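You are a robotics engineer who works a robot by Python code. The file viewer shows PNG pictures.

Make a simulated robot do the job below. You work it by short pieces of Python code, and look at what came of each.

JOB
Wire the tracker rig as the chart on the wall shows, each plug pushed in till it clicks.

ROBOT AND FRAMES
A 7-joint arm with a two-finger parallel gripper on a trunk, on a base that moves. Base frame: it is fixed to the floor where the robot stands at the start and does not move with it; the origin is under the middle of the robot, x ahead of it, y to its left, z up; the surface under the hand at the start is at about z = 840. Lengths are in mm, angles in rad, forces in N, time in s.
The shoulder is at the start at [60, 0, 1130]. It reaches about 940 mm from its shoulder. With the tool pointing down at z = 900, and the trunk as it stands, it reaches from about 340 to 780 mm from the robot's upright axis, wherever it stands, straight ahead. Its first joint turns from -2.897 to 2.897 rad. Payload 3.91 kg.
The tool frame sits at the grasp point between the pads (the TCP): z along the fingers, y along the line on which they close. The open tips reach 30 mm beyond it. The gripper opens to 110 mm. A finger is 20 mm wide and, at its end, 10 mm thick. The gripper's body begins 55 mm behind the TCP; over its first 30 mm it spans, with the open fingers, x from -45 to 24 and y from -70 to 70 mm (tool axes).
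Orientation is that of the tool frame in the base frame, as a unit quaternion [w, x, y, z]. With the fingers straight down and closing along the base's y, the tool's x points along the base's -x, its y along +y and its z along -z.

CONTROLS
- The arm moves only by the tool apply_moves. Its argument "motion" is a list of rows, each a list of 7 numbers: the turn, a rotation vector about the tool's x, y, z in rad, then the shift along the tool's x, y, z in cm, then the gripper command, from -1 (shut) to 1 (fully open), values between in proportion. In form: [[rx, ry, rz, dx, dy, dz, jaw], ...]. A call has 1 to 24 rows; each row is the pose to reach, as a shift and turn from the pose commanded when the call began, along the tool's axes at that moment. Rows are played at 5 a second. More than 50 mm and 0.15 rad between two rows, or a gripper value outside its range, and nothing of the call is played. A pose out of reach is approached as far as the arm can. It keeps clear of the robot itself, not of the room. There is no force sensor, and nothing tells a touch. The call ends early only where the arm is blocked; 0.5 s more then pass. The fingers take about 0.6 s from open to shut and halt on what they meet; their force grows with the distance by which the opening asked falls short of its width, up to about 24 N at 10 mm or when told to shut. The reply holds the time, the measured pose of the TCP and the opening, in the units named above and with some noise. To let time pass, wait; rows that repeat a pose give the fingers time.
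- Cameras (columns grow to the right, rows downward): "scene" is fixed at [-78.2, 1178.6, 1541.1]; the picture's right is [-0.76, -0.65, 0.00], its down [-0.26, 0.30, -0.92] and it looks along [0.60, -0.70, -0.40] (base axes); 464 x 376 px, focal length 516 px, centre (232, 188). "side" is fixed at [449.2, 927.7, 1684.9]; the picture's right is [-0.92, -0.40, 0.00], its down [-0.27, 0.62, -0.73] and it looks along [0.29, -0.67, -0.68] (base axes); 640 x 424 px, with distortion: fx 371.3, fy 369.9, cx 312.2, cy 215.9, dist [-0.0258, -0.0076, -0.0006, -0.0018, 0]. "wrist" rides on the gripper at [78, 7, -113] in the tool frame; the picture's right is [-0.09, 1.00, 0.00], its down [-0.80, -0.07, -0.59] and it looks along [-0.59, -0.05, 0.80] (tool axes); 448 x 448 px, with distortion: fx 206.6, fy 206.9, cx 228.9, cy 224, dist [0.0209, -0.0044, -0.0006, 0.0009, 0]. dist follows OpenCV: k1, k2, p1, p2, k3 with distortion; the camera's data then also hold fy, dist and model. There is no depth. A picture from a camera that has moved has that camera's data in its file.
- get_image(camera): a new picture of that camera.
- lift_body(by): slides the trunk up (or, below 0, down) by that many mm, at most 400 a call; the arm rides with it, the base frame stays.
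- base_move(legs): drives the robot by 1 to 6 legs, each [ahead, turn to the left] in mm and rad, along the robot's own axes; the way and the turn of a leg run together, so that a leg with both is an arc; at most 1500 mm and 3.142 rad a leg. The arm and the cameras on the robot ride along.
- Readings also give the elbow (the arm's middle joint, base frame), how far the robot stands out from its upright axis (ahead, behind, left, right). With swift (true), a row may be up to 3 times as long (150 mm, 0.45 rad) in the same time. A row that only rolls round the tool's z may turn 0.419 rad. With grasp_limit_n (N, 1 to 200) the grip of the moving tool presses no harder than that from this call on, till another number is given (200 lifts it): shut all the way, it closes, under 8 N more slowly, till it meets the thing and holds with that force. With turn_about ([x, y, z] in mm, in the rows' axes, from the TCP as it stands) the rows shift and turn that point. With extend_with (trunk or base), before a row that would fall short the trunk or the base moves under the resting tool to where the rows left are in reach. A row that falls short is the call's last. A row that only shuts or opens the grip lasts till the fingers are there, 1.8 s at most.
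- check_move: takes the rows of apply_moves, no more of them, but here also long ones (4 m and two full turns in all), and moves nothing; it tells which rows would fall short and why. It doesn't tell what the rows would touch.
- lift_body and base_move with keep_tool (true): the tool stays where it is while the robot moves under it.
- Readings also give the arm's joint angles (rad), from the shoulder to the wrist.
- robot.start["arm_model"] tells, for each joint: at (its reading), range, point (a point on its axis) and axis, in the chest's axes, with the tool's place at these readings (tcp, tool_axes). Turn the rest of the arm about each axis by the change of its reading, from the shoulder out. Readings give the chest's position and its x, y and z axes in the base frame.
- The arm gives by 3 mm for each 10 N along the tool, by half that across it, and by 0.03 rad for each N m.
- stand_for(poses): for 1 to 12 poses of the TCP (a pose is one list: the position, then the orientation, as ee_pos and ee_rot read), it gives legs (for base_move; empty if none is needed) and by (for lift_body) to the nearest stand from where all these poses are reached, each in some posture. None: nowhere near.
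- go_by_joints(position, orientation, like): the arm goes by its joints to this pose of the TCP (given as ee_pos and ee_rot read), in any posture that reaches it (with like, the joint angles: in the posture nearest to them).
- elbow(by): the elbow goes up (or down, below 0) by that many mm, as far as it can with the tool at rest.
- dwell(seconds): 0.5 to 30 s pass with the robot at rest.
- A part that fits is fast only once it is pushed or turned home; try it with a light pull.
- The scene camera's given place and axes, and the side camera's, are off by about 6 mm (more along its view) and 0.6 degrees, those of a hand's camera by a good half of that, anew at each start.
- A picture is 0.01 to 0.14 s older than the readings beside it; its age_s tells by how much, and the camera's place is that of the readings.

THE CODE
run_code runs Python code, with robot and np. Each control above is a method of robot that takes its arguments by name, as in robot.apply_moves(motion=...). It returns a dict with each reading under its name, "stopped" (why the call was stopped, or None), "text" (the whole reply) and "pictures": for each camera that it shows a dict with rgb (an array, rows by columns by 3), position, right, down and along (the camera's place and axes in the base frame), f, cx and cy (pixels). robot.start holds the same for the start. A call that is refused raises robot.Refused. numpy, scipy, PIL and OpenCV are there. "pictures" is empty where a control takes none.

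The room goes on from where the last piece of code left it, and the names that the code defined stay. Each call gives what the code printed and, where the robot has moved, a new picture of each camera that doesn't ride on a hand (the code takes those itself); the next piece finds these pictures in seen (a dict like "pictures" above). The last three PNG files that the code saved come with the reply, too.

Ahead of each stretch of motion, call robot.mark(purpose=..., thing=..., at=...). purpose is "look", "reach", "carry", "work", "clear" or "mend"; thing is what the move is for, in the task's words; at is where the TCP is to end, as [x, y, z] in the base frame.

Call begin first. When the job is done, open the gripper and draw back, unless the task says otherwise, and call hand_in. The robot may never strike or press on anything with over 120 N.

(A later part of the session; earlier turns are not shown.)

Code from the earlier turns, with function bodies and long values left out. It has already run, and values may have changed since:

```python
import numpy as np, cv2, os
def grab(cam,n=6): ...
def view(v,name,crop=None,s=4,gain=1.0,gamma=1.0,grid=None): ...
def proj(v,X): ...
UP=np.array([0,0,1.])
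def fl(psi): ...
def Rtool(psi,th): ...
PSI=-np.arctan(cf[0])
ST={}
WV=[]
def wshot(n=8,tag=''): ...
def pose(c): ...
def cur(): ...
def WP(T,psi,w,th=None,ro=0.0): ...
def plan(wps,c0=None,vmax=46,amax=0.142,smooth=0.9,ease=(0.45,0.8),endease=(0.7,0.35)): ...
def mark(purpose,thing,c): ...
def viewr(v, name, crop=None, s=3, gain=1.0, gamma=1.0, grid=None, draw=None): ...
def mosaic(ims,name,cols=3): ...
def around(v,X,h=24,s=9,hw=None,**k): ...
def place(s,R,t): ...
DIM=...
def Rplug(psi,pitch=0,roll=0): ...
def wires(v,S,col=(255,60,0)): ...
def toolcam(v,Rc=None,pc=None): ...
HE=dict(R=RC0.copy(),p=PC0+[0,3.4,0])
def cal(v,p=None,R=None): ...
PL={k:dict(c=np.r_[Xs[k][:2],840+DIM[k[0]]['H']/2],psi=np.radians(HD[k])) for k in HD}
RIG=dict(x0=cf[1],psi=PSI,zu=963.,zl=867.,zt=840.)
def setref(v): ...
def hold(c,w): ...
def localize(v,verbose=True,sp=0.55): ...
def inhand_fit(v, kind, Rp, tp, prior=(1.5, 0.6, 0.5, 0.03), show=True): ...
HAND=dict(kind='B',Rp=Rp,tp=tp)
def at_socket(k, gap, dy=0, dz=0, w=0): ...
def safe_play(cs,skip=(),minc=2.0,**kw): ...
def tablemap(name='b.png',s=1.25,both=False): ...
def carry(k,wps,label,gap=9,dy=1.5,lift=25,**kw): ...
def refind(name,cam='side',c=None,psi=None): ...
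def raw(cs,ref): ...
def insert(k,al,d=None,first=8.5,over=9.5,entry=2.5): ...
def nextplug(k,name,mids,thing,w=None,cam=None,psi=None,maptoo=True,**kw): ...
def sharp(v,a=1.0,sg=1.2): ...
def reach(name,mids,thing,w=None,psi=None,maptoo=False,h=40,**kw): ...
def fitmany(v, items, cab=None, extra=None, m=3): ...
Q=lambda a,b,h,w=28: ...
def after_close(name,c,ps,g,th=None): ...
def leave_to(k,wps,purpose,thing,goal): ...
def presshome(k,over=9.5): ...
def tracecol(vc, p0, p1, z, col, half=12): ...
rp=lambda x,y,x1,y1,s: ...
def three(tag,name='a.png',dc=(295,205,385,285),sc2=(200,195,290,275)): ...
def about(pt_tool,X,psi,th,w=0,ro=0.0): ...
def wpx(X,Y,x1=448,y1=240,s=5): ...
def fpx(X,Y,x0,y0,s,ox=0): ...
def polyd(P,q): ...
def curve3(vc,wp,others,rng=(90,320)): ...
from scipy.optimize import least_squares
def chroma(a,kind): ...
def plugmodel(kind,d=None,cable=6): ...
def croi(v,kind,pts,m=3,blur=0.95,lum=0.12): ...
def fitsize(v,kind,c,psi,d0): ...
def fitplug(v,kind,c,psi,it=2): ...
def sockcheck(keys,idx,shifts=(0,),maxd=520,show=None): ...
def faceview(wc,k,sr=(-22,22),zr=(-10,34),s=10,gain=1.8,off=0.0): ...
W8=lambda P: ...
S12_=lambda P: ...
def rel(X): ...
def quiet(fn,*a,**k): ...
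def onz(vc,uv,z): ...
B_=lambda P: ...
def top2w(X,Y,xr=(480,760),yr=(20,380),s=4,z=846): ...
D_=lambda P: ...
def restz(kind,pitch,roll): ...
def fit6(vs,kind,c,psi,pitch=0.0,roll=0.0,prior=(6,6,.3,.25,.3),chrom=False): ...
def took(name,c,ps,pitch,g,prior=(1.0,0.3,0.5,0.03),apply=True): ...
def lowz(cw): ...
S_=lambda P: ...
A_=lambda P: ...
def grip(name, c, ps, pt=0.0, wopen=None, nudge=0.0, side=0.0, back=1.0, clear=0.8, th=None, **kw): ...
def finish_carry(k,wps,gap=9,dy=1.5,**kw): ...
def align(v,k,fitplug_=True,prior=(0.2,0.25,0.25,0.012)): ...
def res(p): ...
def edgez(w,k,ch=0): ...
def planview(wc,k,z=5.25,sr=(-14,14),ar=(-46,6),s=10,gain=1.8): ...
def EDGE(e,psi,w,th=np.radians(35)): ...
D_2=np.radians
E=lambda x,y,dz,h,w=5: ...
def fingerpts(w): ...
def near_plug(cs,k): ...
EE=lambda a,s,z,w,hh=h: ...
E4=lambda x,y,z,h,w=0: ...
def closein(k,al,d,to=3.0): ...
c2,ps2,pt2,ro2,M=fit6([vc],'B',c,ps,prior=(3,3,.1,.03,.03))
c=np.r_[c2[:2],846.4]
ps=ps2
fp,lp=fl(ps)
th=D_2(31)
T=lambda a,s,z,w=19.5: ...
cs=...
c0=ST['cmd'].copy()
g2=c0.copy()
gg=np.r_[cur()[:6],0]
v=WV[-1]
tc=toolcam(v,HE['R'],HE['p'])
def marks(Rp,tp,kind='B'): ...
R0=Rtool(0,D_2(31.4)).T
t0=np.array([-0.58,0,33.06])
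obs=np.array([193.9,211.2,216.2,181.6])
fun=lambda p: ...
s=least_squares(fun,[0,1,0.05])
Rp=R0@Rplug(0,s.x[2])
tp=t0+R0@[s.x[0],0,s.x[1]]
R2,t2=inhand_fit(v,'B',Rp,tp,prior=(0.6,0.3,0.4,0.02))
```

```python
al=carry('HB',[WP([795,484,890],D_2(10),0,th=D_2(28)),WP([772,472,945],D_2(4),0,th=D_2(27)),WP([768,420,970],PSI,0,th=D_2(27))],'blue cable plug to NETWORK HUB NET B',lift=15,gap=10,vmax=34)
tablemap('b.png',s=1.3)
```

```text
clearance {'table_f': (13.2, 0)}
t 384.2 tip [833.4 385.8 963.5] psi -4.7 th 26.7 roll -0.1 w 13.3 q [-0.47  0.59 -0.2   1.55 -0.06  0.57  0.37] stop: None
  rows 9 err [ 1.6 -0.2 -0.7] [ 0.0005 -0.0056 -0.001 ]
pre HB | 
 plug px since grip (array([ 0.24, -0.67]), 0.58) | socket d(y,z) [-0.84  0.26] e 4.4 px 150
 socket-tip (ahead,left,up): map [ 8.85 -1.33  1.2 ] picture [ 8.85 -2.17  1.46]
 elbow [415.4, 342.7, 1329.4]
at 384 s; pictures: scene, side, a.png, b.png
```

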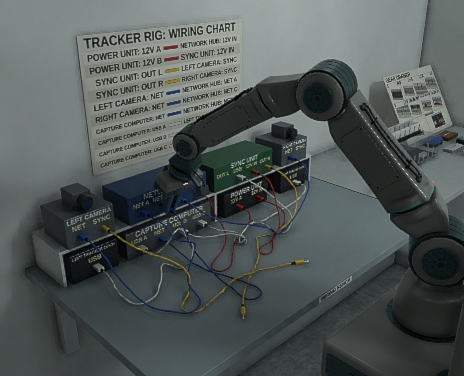

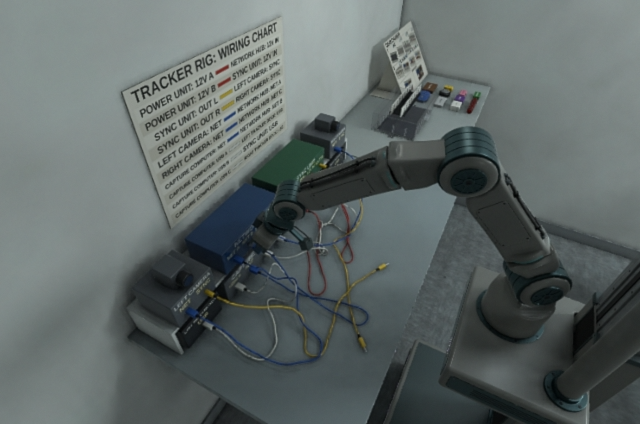

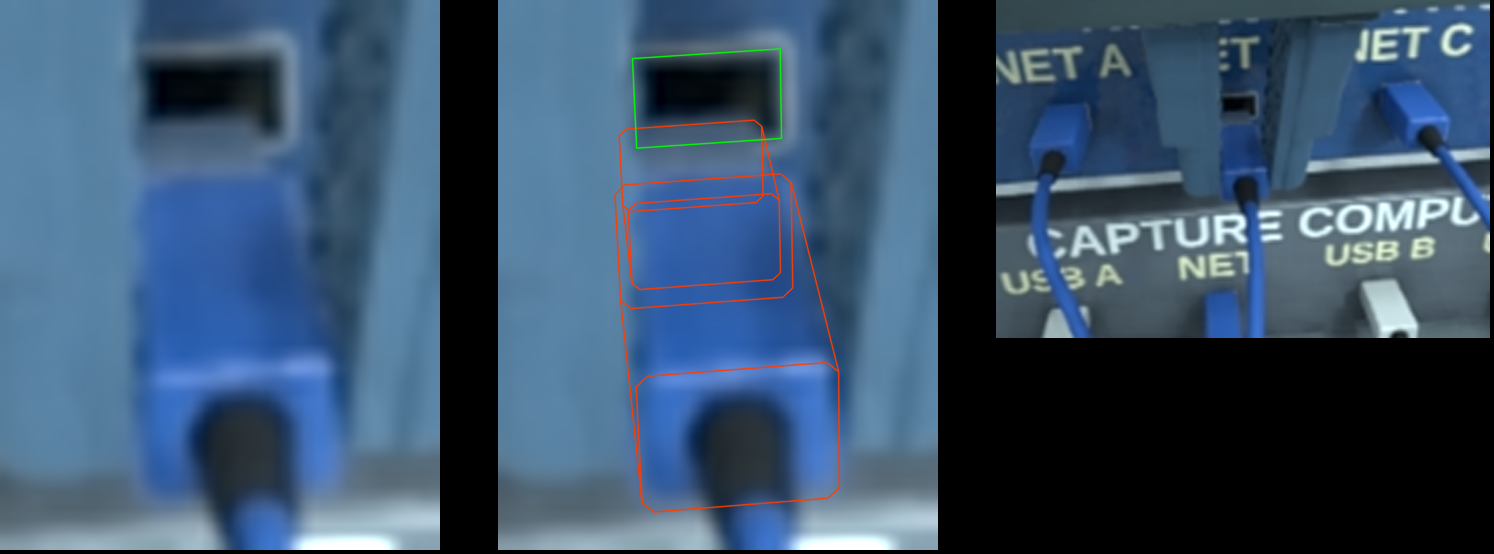

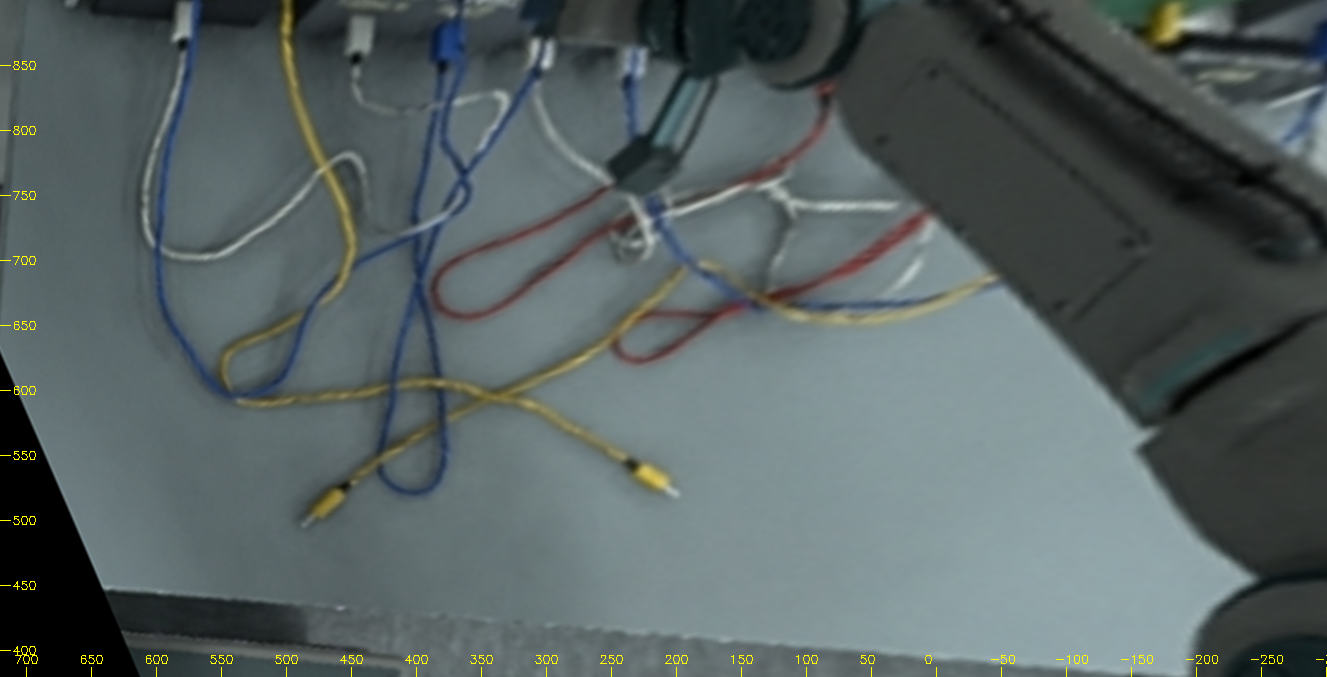

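```python
ok=insert('HB',al,d=(8.85,-2.3,1.3))
for i in (-3,-2,-1): print(WV[i]['tag'],[float(x) for x in edgez(WV[i],'HB',2)])
wc=cal(WV[-1])
mosaic([planview(wc,k,z=5.6,gain=1.6) for k in ('HA','HB','HC')]+[planview(wc,'H12',z=5.25,gain=1.5)]+[planview(wc,k,z=zz_,gain=1.2) for k,zz_ in (('CA',4.65),('CN',5.6),('CB',4.65))],'b.png',7)
mosaic([viewr(WV[-1],None,(0,0,448,230),3,1.5,0.9)],'c.png',1)
```

```text
correction [ 8.85 -2.3   1.3 ]
 in cmd 8.5 depth 4.36 (of 12.0) lag 4.1 left -0.79 up -0.11 | read [-4.3  2.4 -0.6] [ 0. -6. -3.] plug px [ 0.15 -0.34] 0.14 w 13.3 
 home cmd 21.0 depth 10.53 (of 12.0) lag 10.5 left -0.45 up 0.10 | read [-11.6   1.8   1.1] [  2. -24.  -2.] plug px [ 0.19 -0.79] 0.14 w 13.4 
 pull cmd 7.0 depth 10.26 (of 12.0) lag -3.2 left -0.48 up 0.23 | read [ 2.8  1.5 -1.1] [ 2.  9. -1.] plug px [ 0.17 -0.69] 0.12 w 13.3 
 OK
in HB [2.87, 15.41, -12.55]
home HB [5.65, 15.25, -9.6]
pull HB [5.47, 15.25, -9.78]
at 387 s; pictures: scene, side, a.png, b.png, c.png
```

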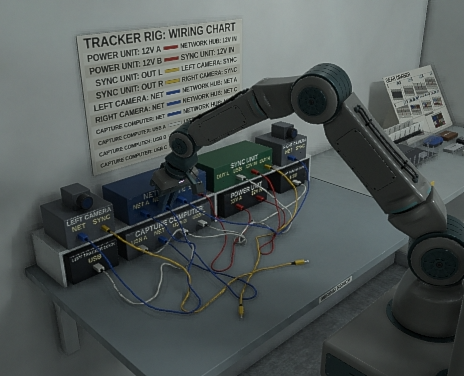

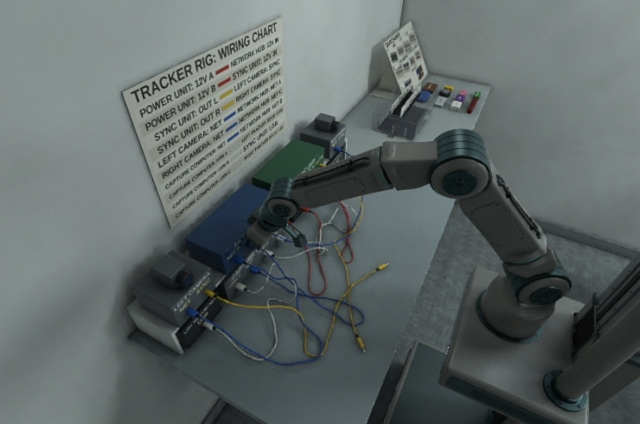

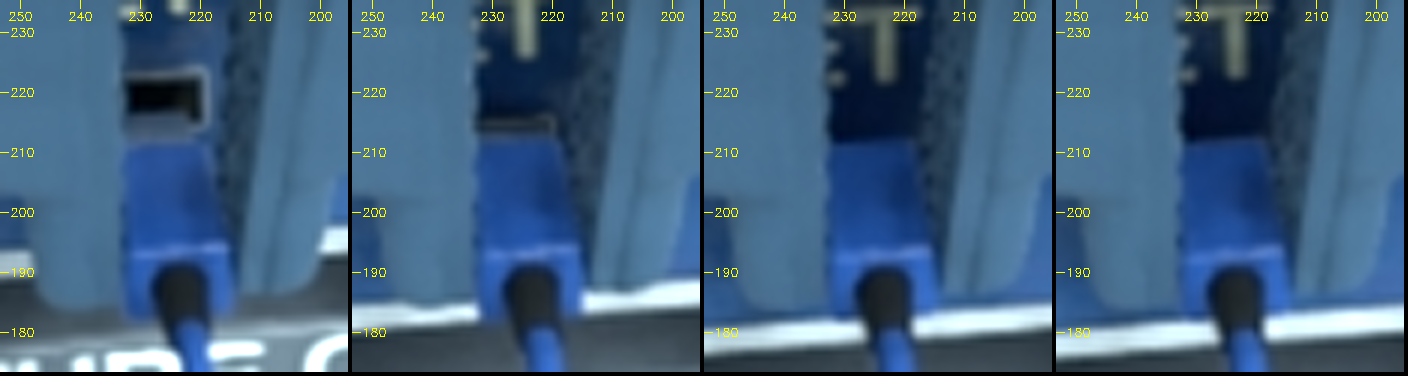

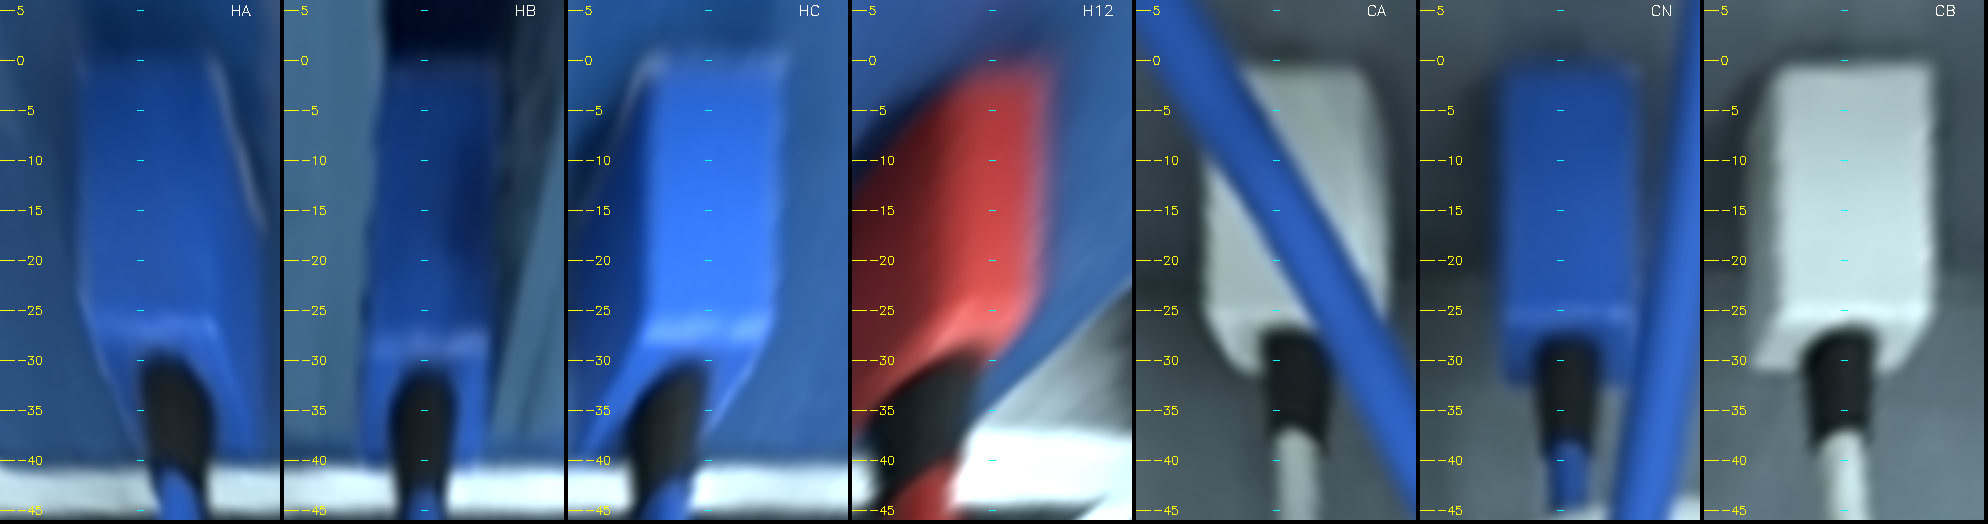

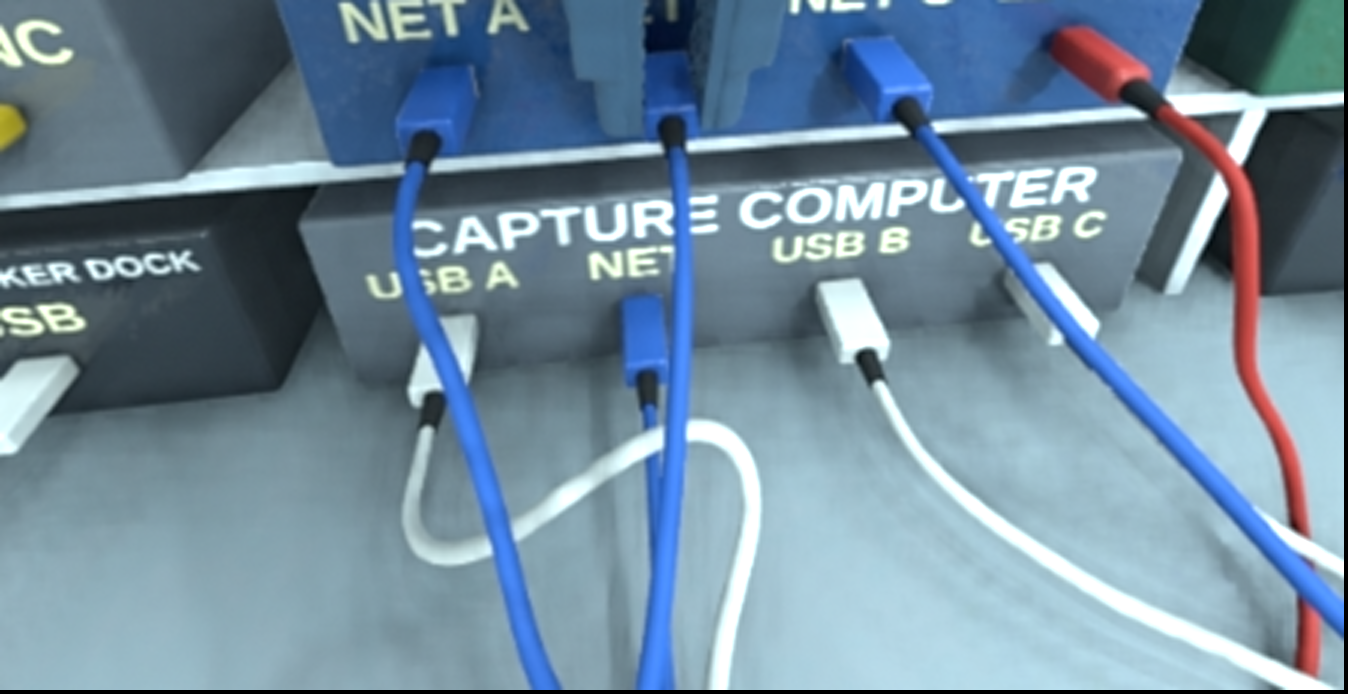

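```python
gs=grab('side',10); gc=grab('scene',10)
view(gs,'a.png',(195,240,400,375),9,1.7,0.9,10); view(gc,'b.png',(95,205,320,330),8.5,2.0,0.9,10)
tablemap('c.png',s=1.6)
```

```text
at 387 s; pictures: a.png, b.png, c.png
```

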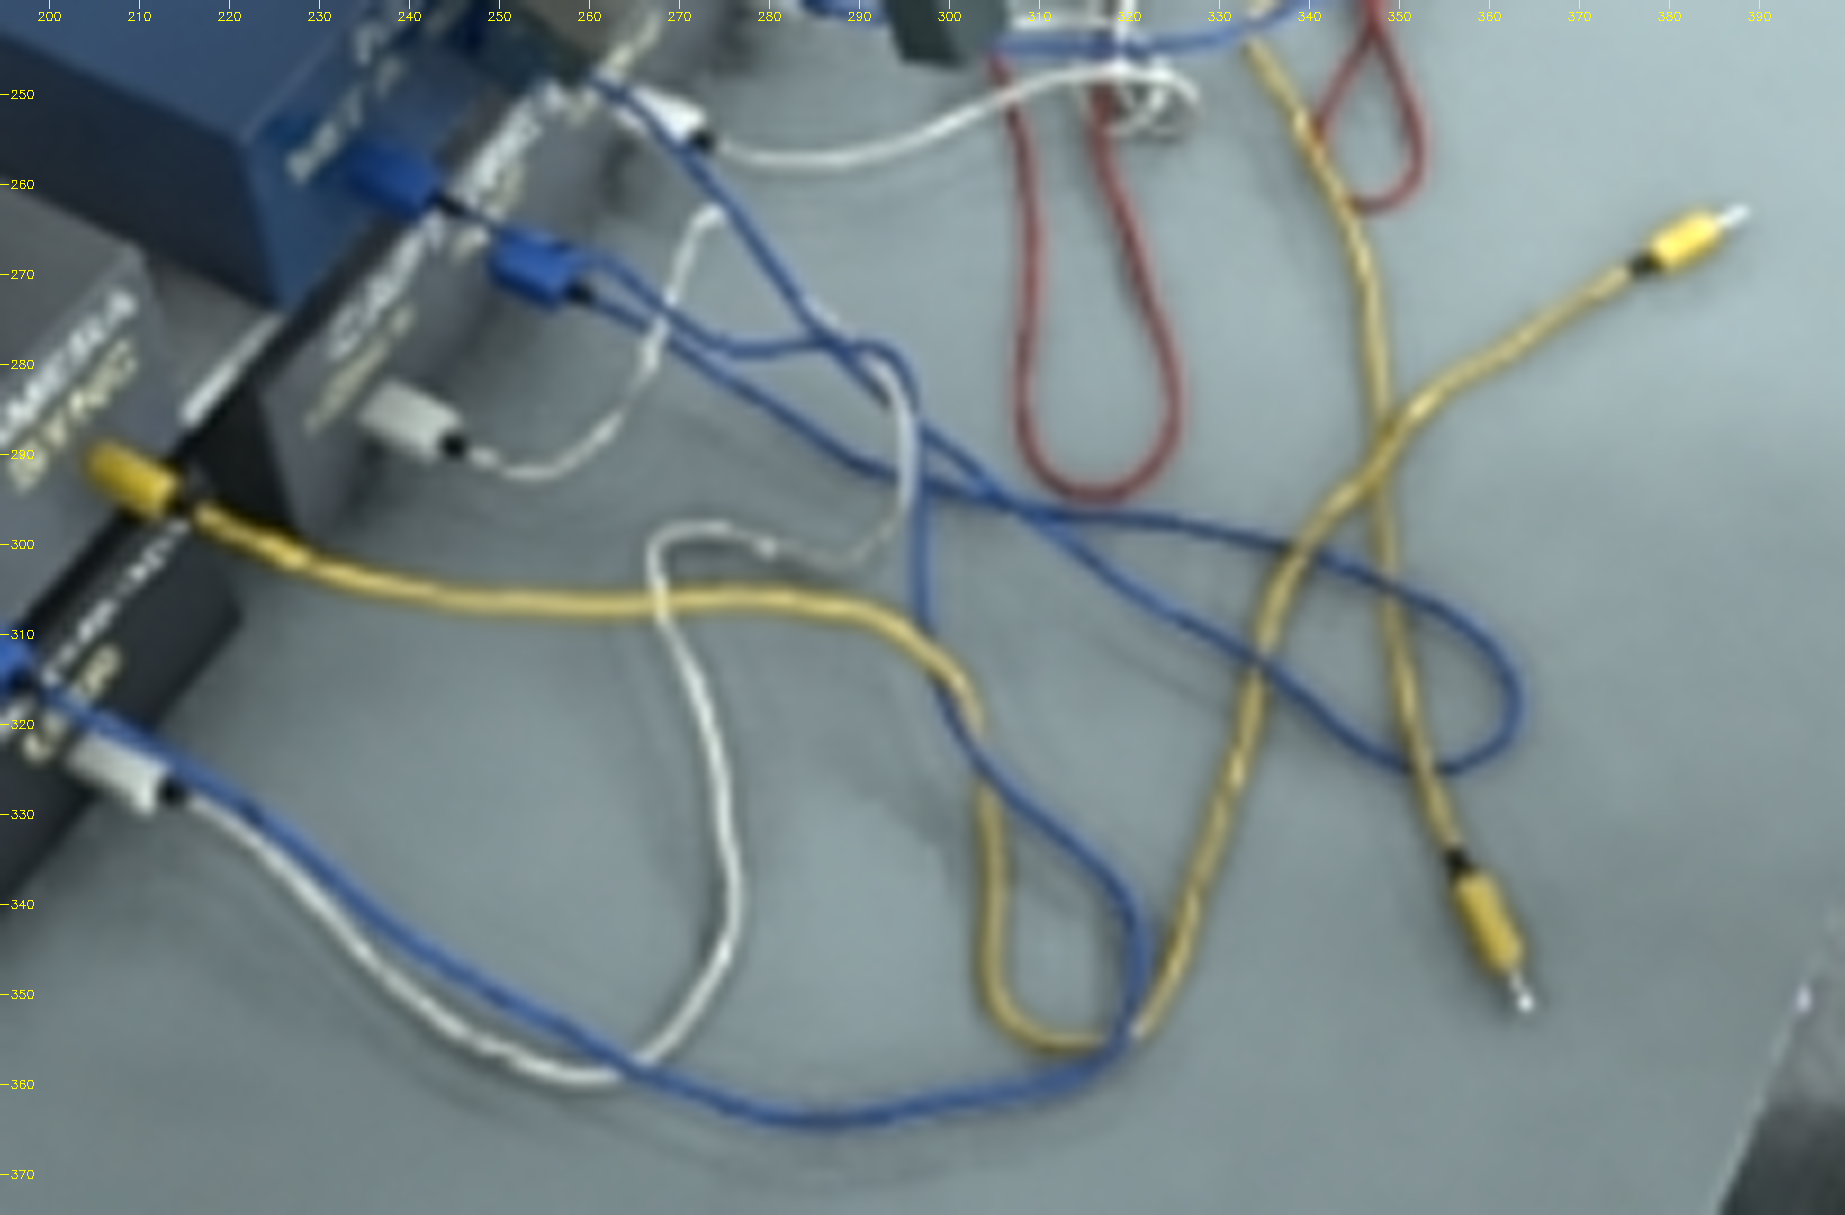

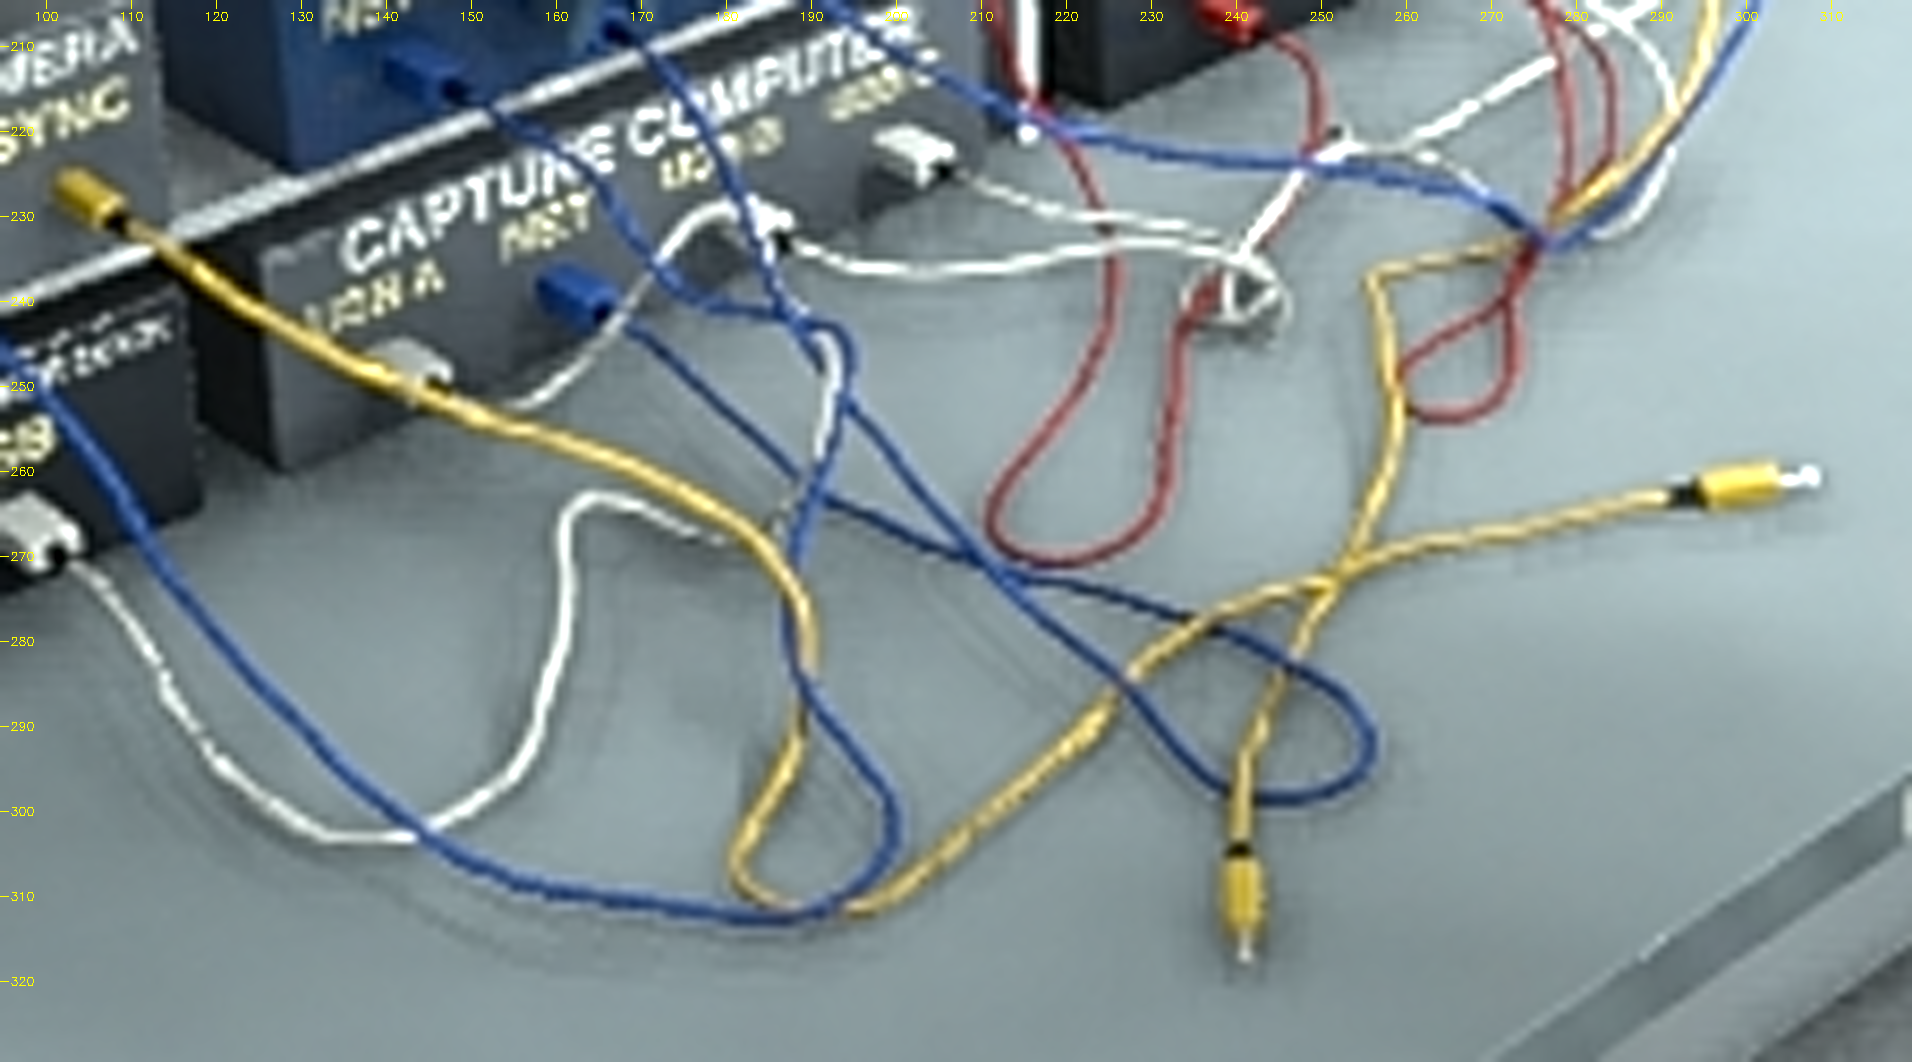

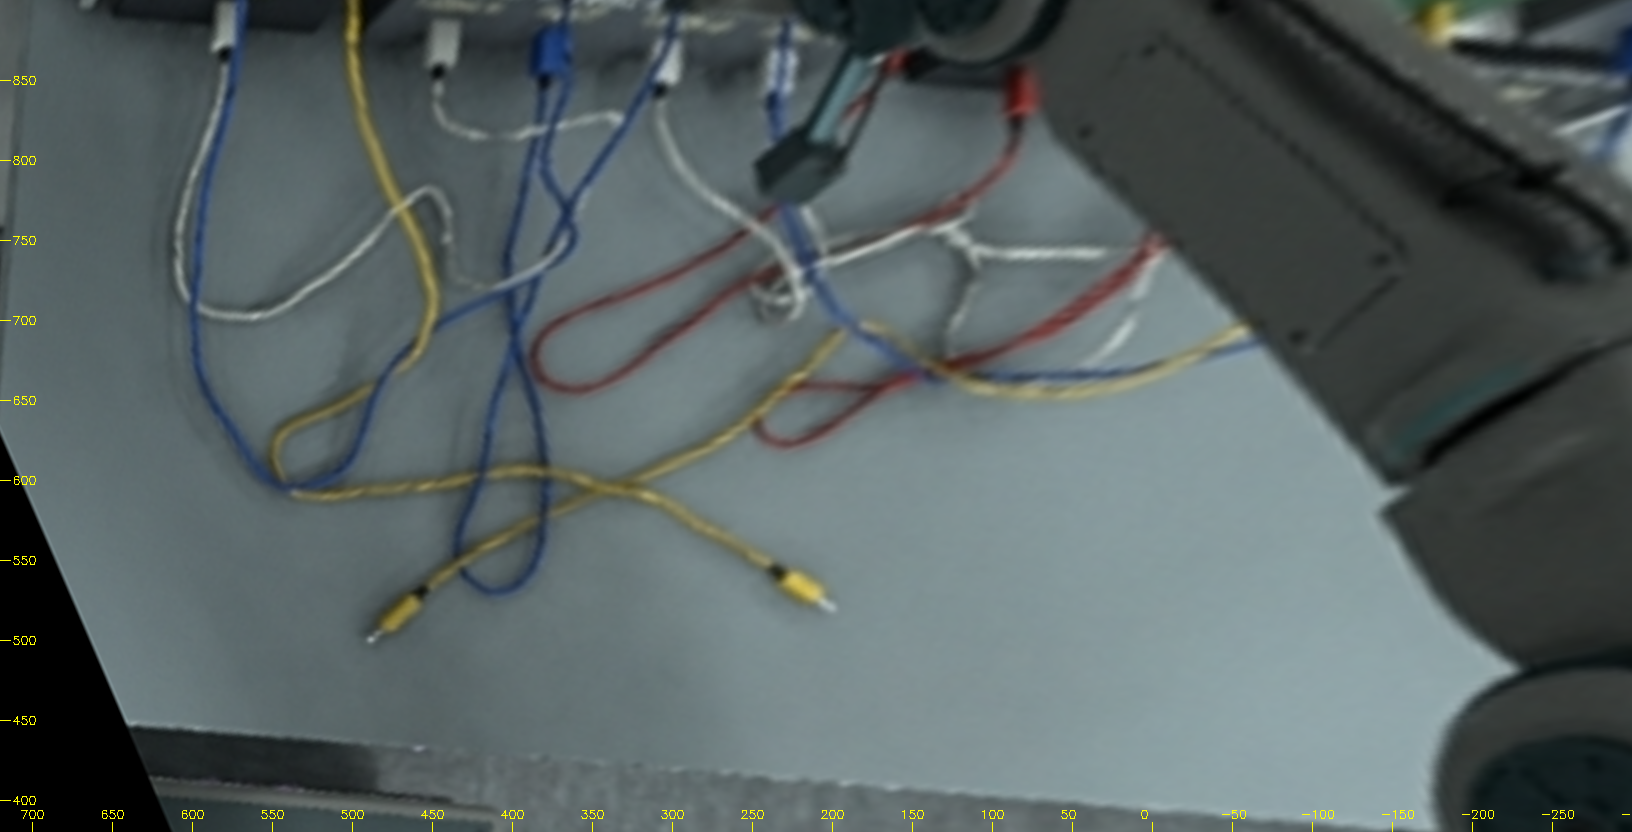

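```python
c,ps=refind('Y2b','side',c=np.array([535,222,846.]),psi=D_2(-117))
MID=[(770,355,1015,-20,25),(655,290,995,-68,20),(565,245,930,-108,25)]
v=nextplug('HB','Y2b',MID,'yellow cable plug for SYNC UNIT OUT L',w=22,maptoo=False)
vc=cal(v); c,ps,pt,ro,M=fit6([vc],'Y',PL['Y2b']['c'],PL['Y2b']['psi'],pitch=-0.02,prior=(6,6,.3,.25,.05),chrom=True)
mosaic([around(vc,c,30,14,gain=1.2,draw=wires(vc,M))],'b.png',2)
```

```text
Y2b by side [534.7 222.8 845.8] psi -125.0 e 3.0 moved [-0.3  0.8  0. ]
 clearance {'rig': (15.0, 0)} then {}
t 388.1 tip [851.6 383.5 963. ] psi -4.4 th 27.0 roll 0.1 w 27.9 q [-0.44  0.63 -0.19  1.48 -0.06  0.6   0.35] stop: None
  rows 2 err [-0.5  1.7 -1.3] [ 0.0053 -0.0019  0.0022]
t 392.1 tip [540.9 231.4 886.1] psi -125.1 th 30.0 roll 0.1 w 22.3 q [-0.9   0.58 -0.79  2.1  -0.01  0.94  2.23] stop: None
  rows 18 err [ 0.5  0.4 -0.7] [-0.0026 -0.0009  0.0021]
Y2b [534.9 219.8 845.8] psi -124.4 e 3.9 moved [ 0.2 -3.   0. ] socket obs 0
[535.  220.  845.8] psi/pitch/roll [-124.4   -0.2    1.1] e 3.9 [0.13 0.14 0.01 0.01 0.04]
at 392 s; pictures: scene, side, a.png, b.png
```

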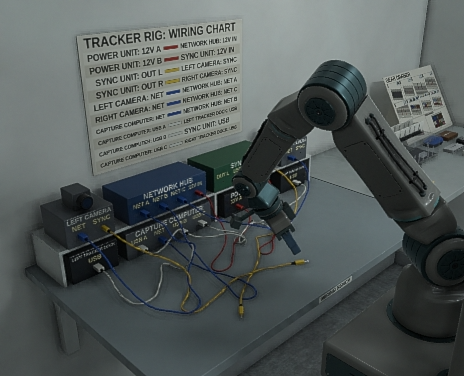

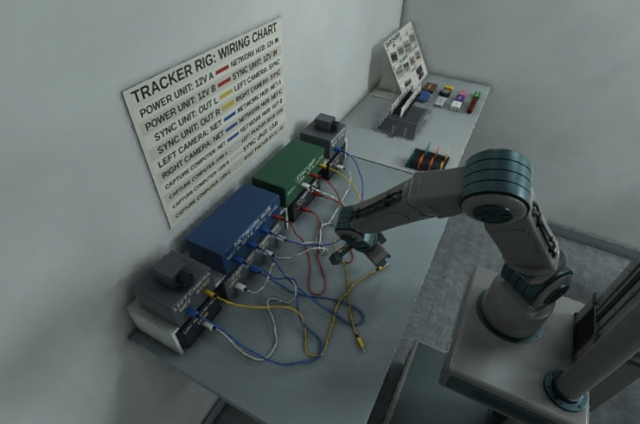

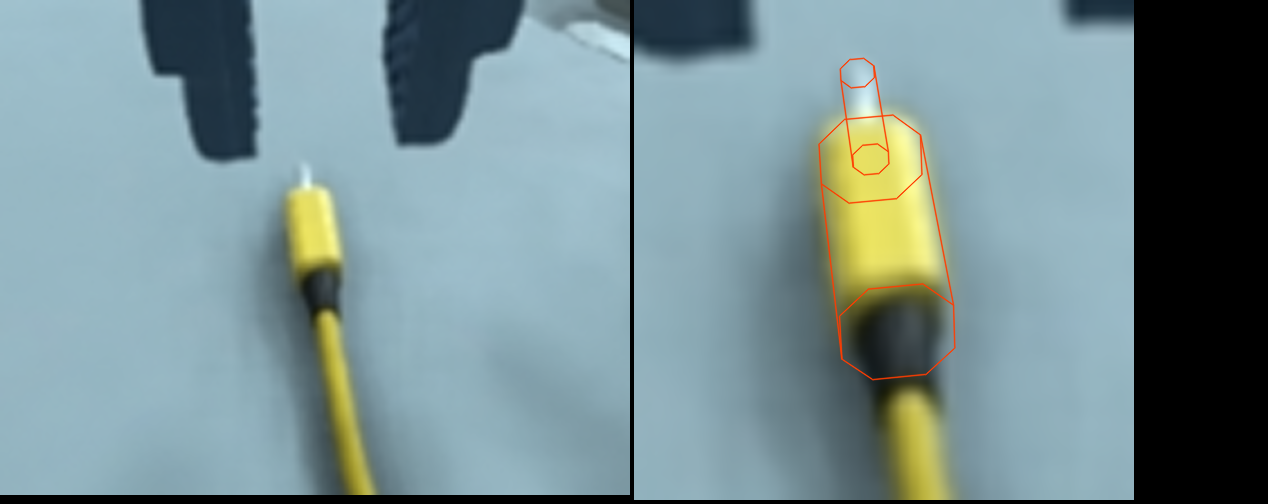

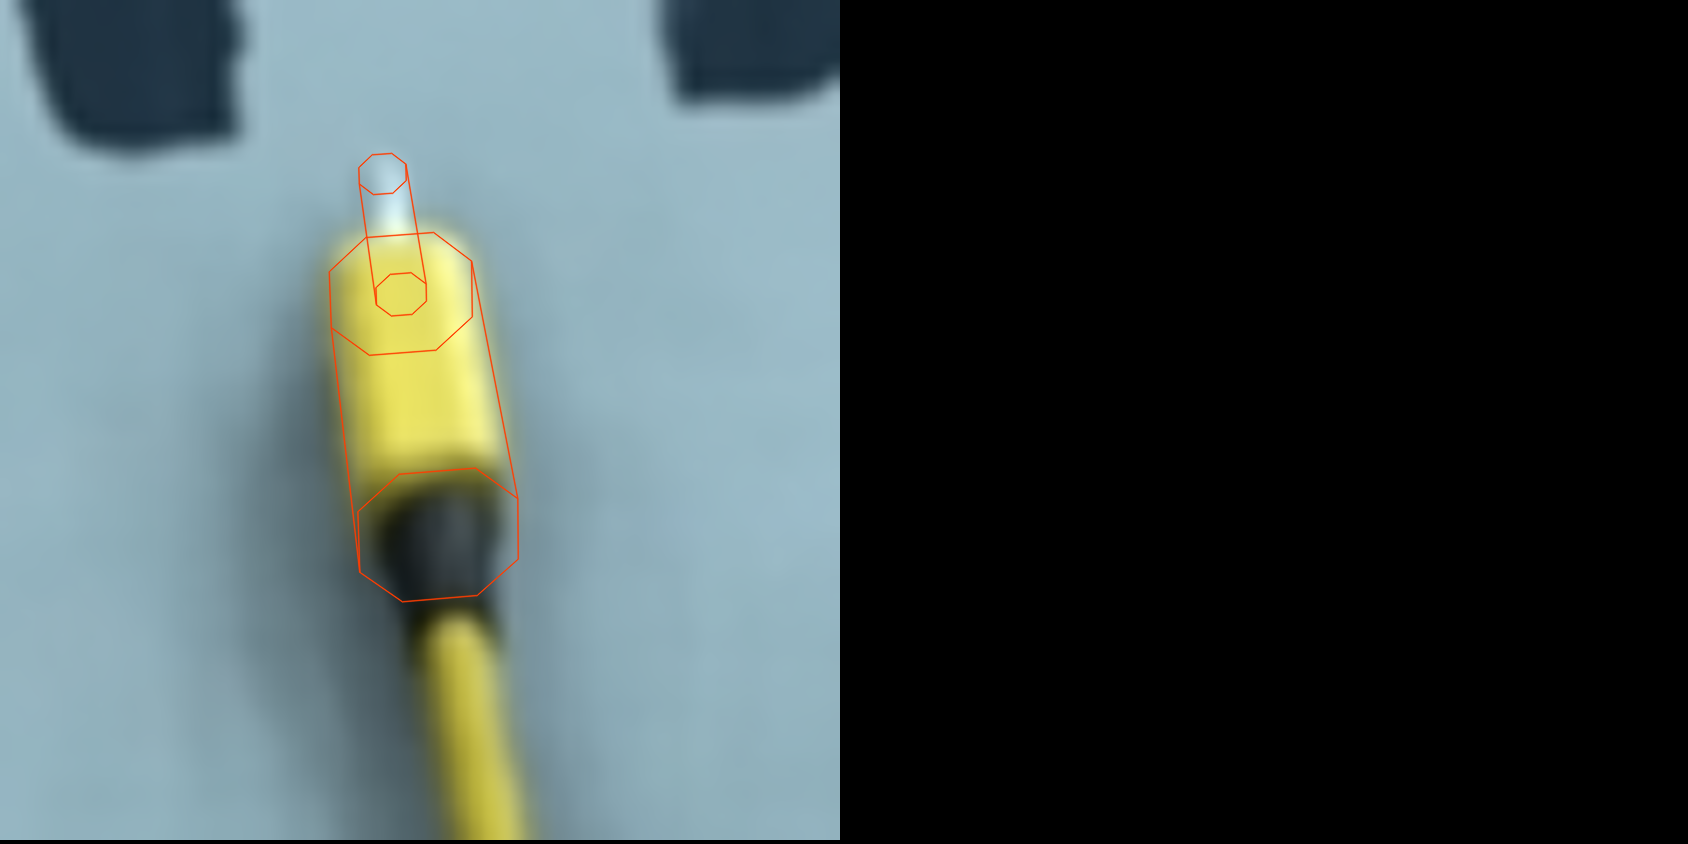

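```python
v=grip('Y2b',c,ps,pt,wopen=21,clear=0.3,back=0.8,th=D_2(30),prior=(1.0,0.3,0.4,0.02),apply=False)
```

```text
clearance {'table_f': (0.3, 5)}
t 393.7 tip [535.  220.3 844.1] psi -124.1 th 30.2 roll -0.0 w 8.9 q [-0.85  0.66 -0.75  2.14  0.02  0.82  2.2 ] stop: None
  rows 6 err [-0.4 -0.3 -2. ] [ 0.0068  0.003  -0.0002]
 tp [-0.42  0.   29.82] tilt to plug 30.4
 in hand d(along,across,up,pitch) [ 0.134  0.308  0.132 -0.024] sd [0.547 0.107 0.298 0.009] e 13.9
at 394 s; pictures: scene, side, a.png
```

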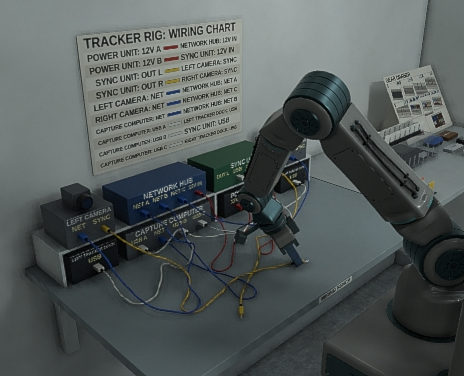

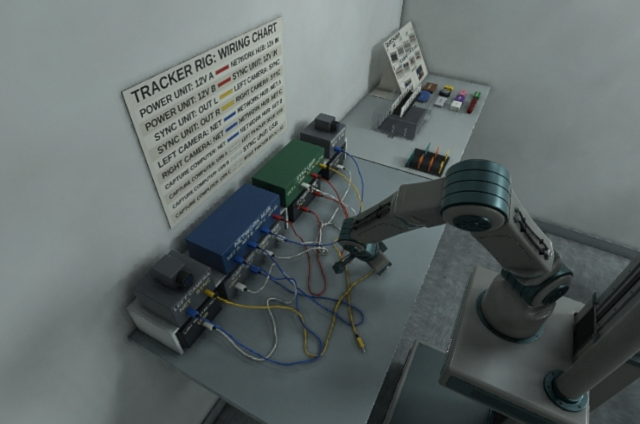

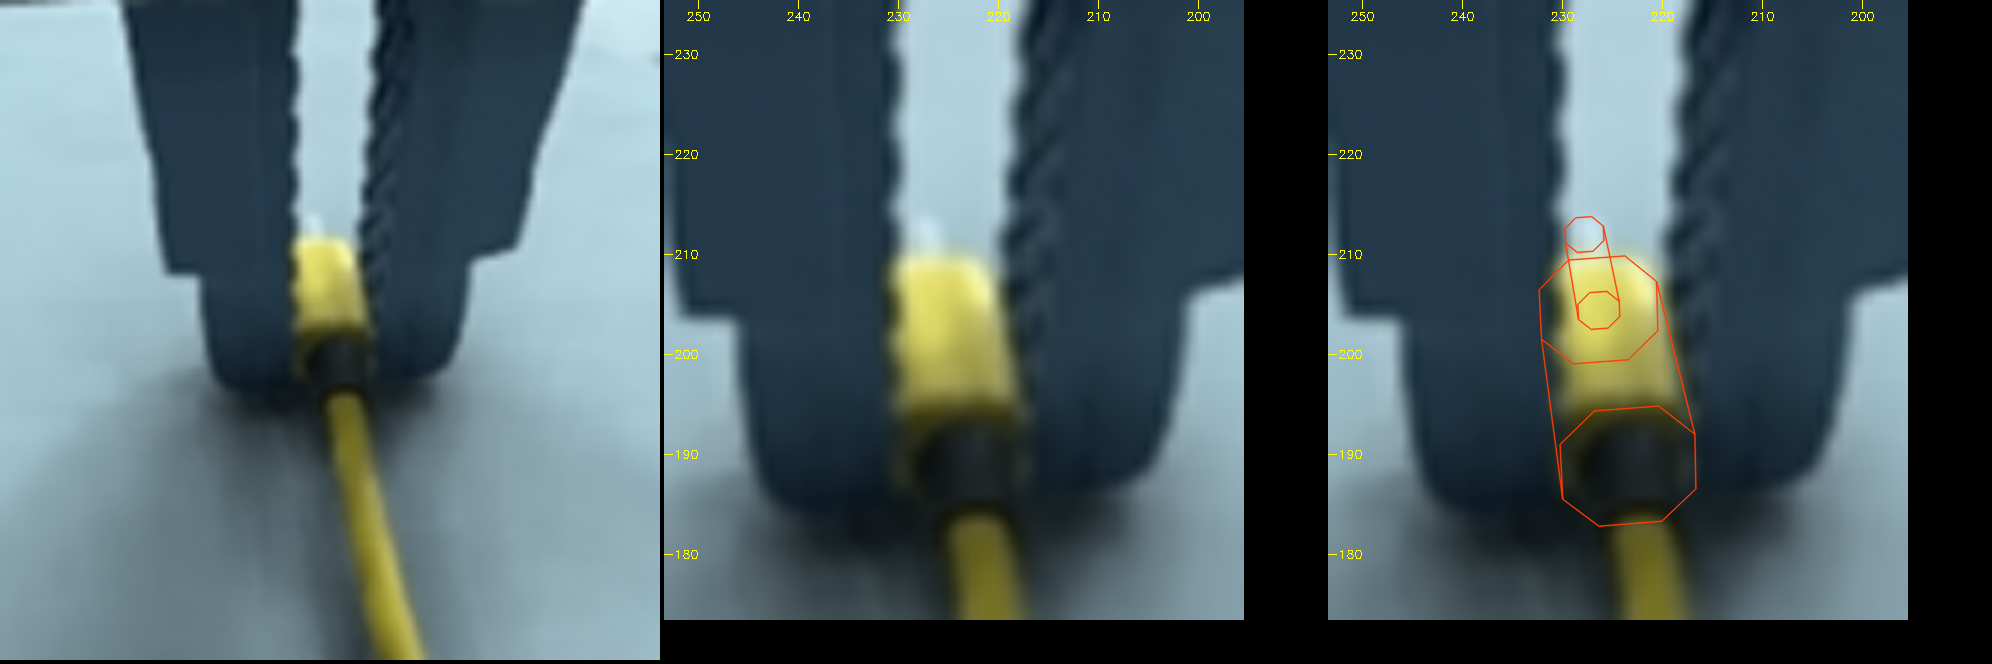

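```python
c0=cur(); mark('carry','yellow cable plug to SYNC UNIT OUT L',at_socket('SL',-14))
cs=plan([np.r_[c0[:3]+UP*18,c0[3:]],WP([548,205,895],D_2(-108),0),WP([615,175,950],D_2(-68),0),WP([700,165,975],D_2(-28),0)],vmax=36,ease=(0.35,0.7),endease=(0.8,0.5))
safe_play(cs)
gs=grab('side',5); gc=grab('scene',5)
mosaic([view(gs,None,(195,215,385,375),5,1.7,0.9,10),view(gc,None,(95,190,295,330),5,2.0,0.9,10)],'a.png',2)
```

```text
clearance {'table_f': (11.5, 0)}
t 397.0 tip [700.6 164.4 976. ] psi -28.2 th 30.0 roll -0.0 w 8.9 q [-0.33  0.26 -0.39  2.08 -0.27  0.34  0.62] stop: None
  rows 14 err [ 0.6 -0.6  1. ] [-0.0028 -0.0001 -0.0001]
at 397 s; pictures: scene, side
```

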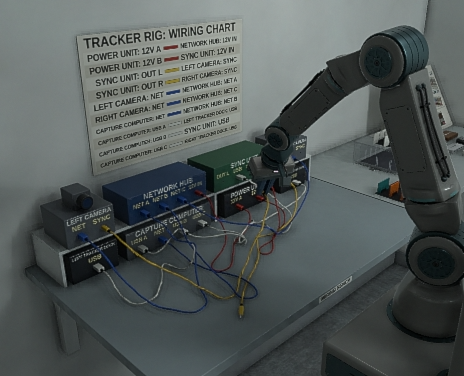

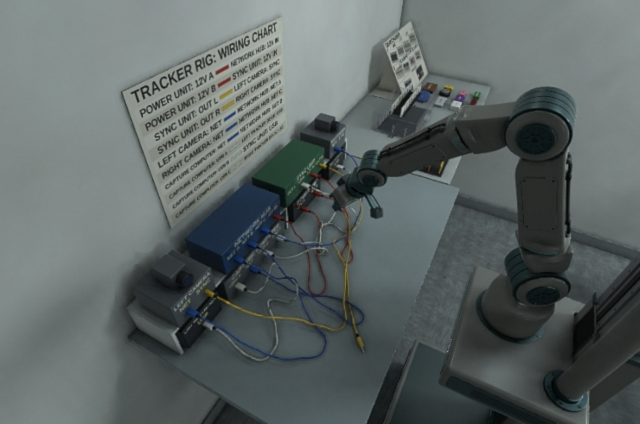

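```python
mosaic([view(gs,None,(255,225,385,375),6,1.7,0.9,10),view(gc,None,(150,200,285,330),6.5,2.0,0.9,10)],'a.png',2)
tablemap('b.png',s=1.3)
```

```text
at 397 s; pictures: a.png, b.png
```

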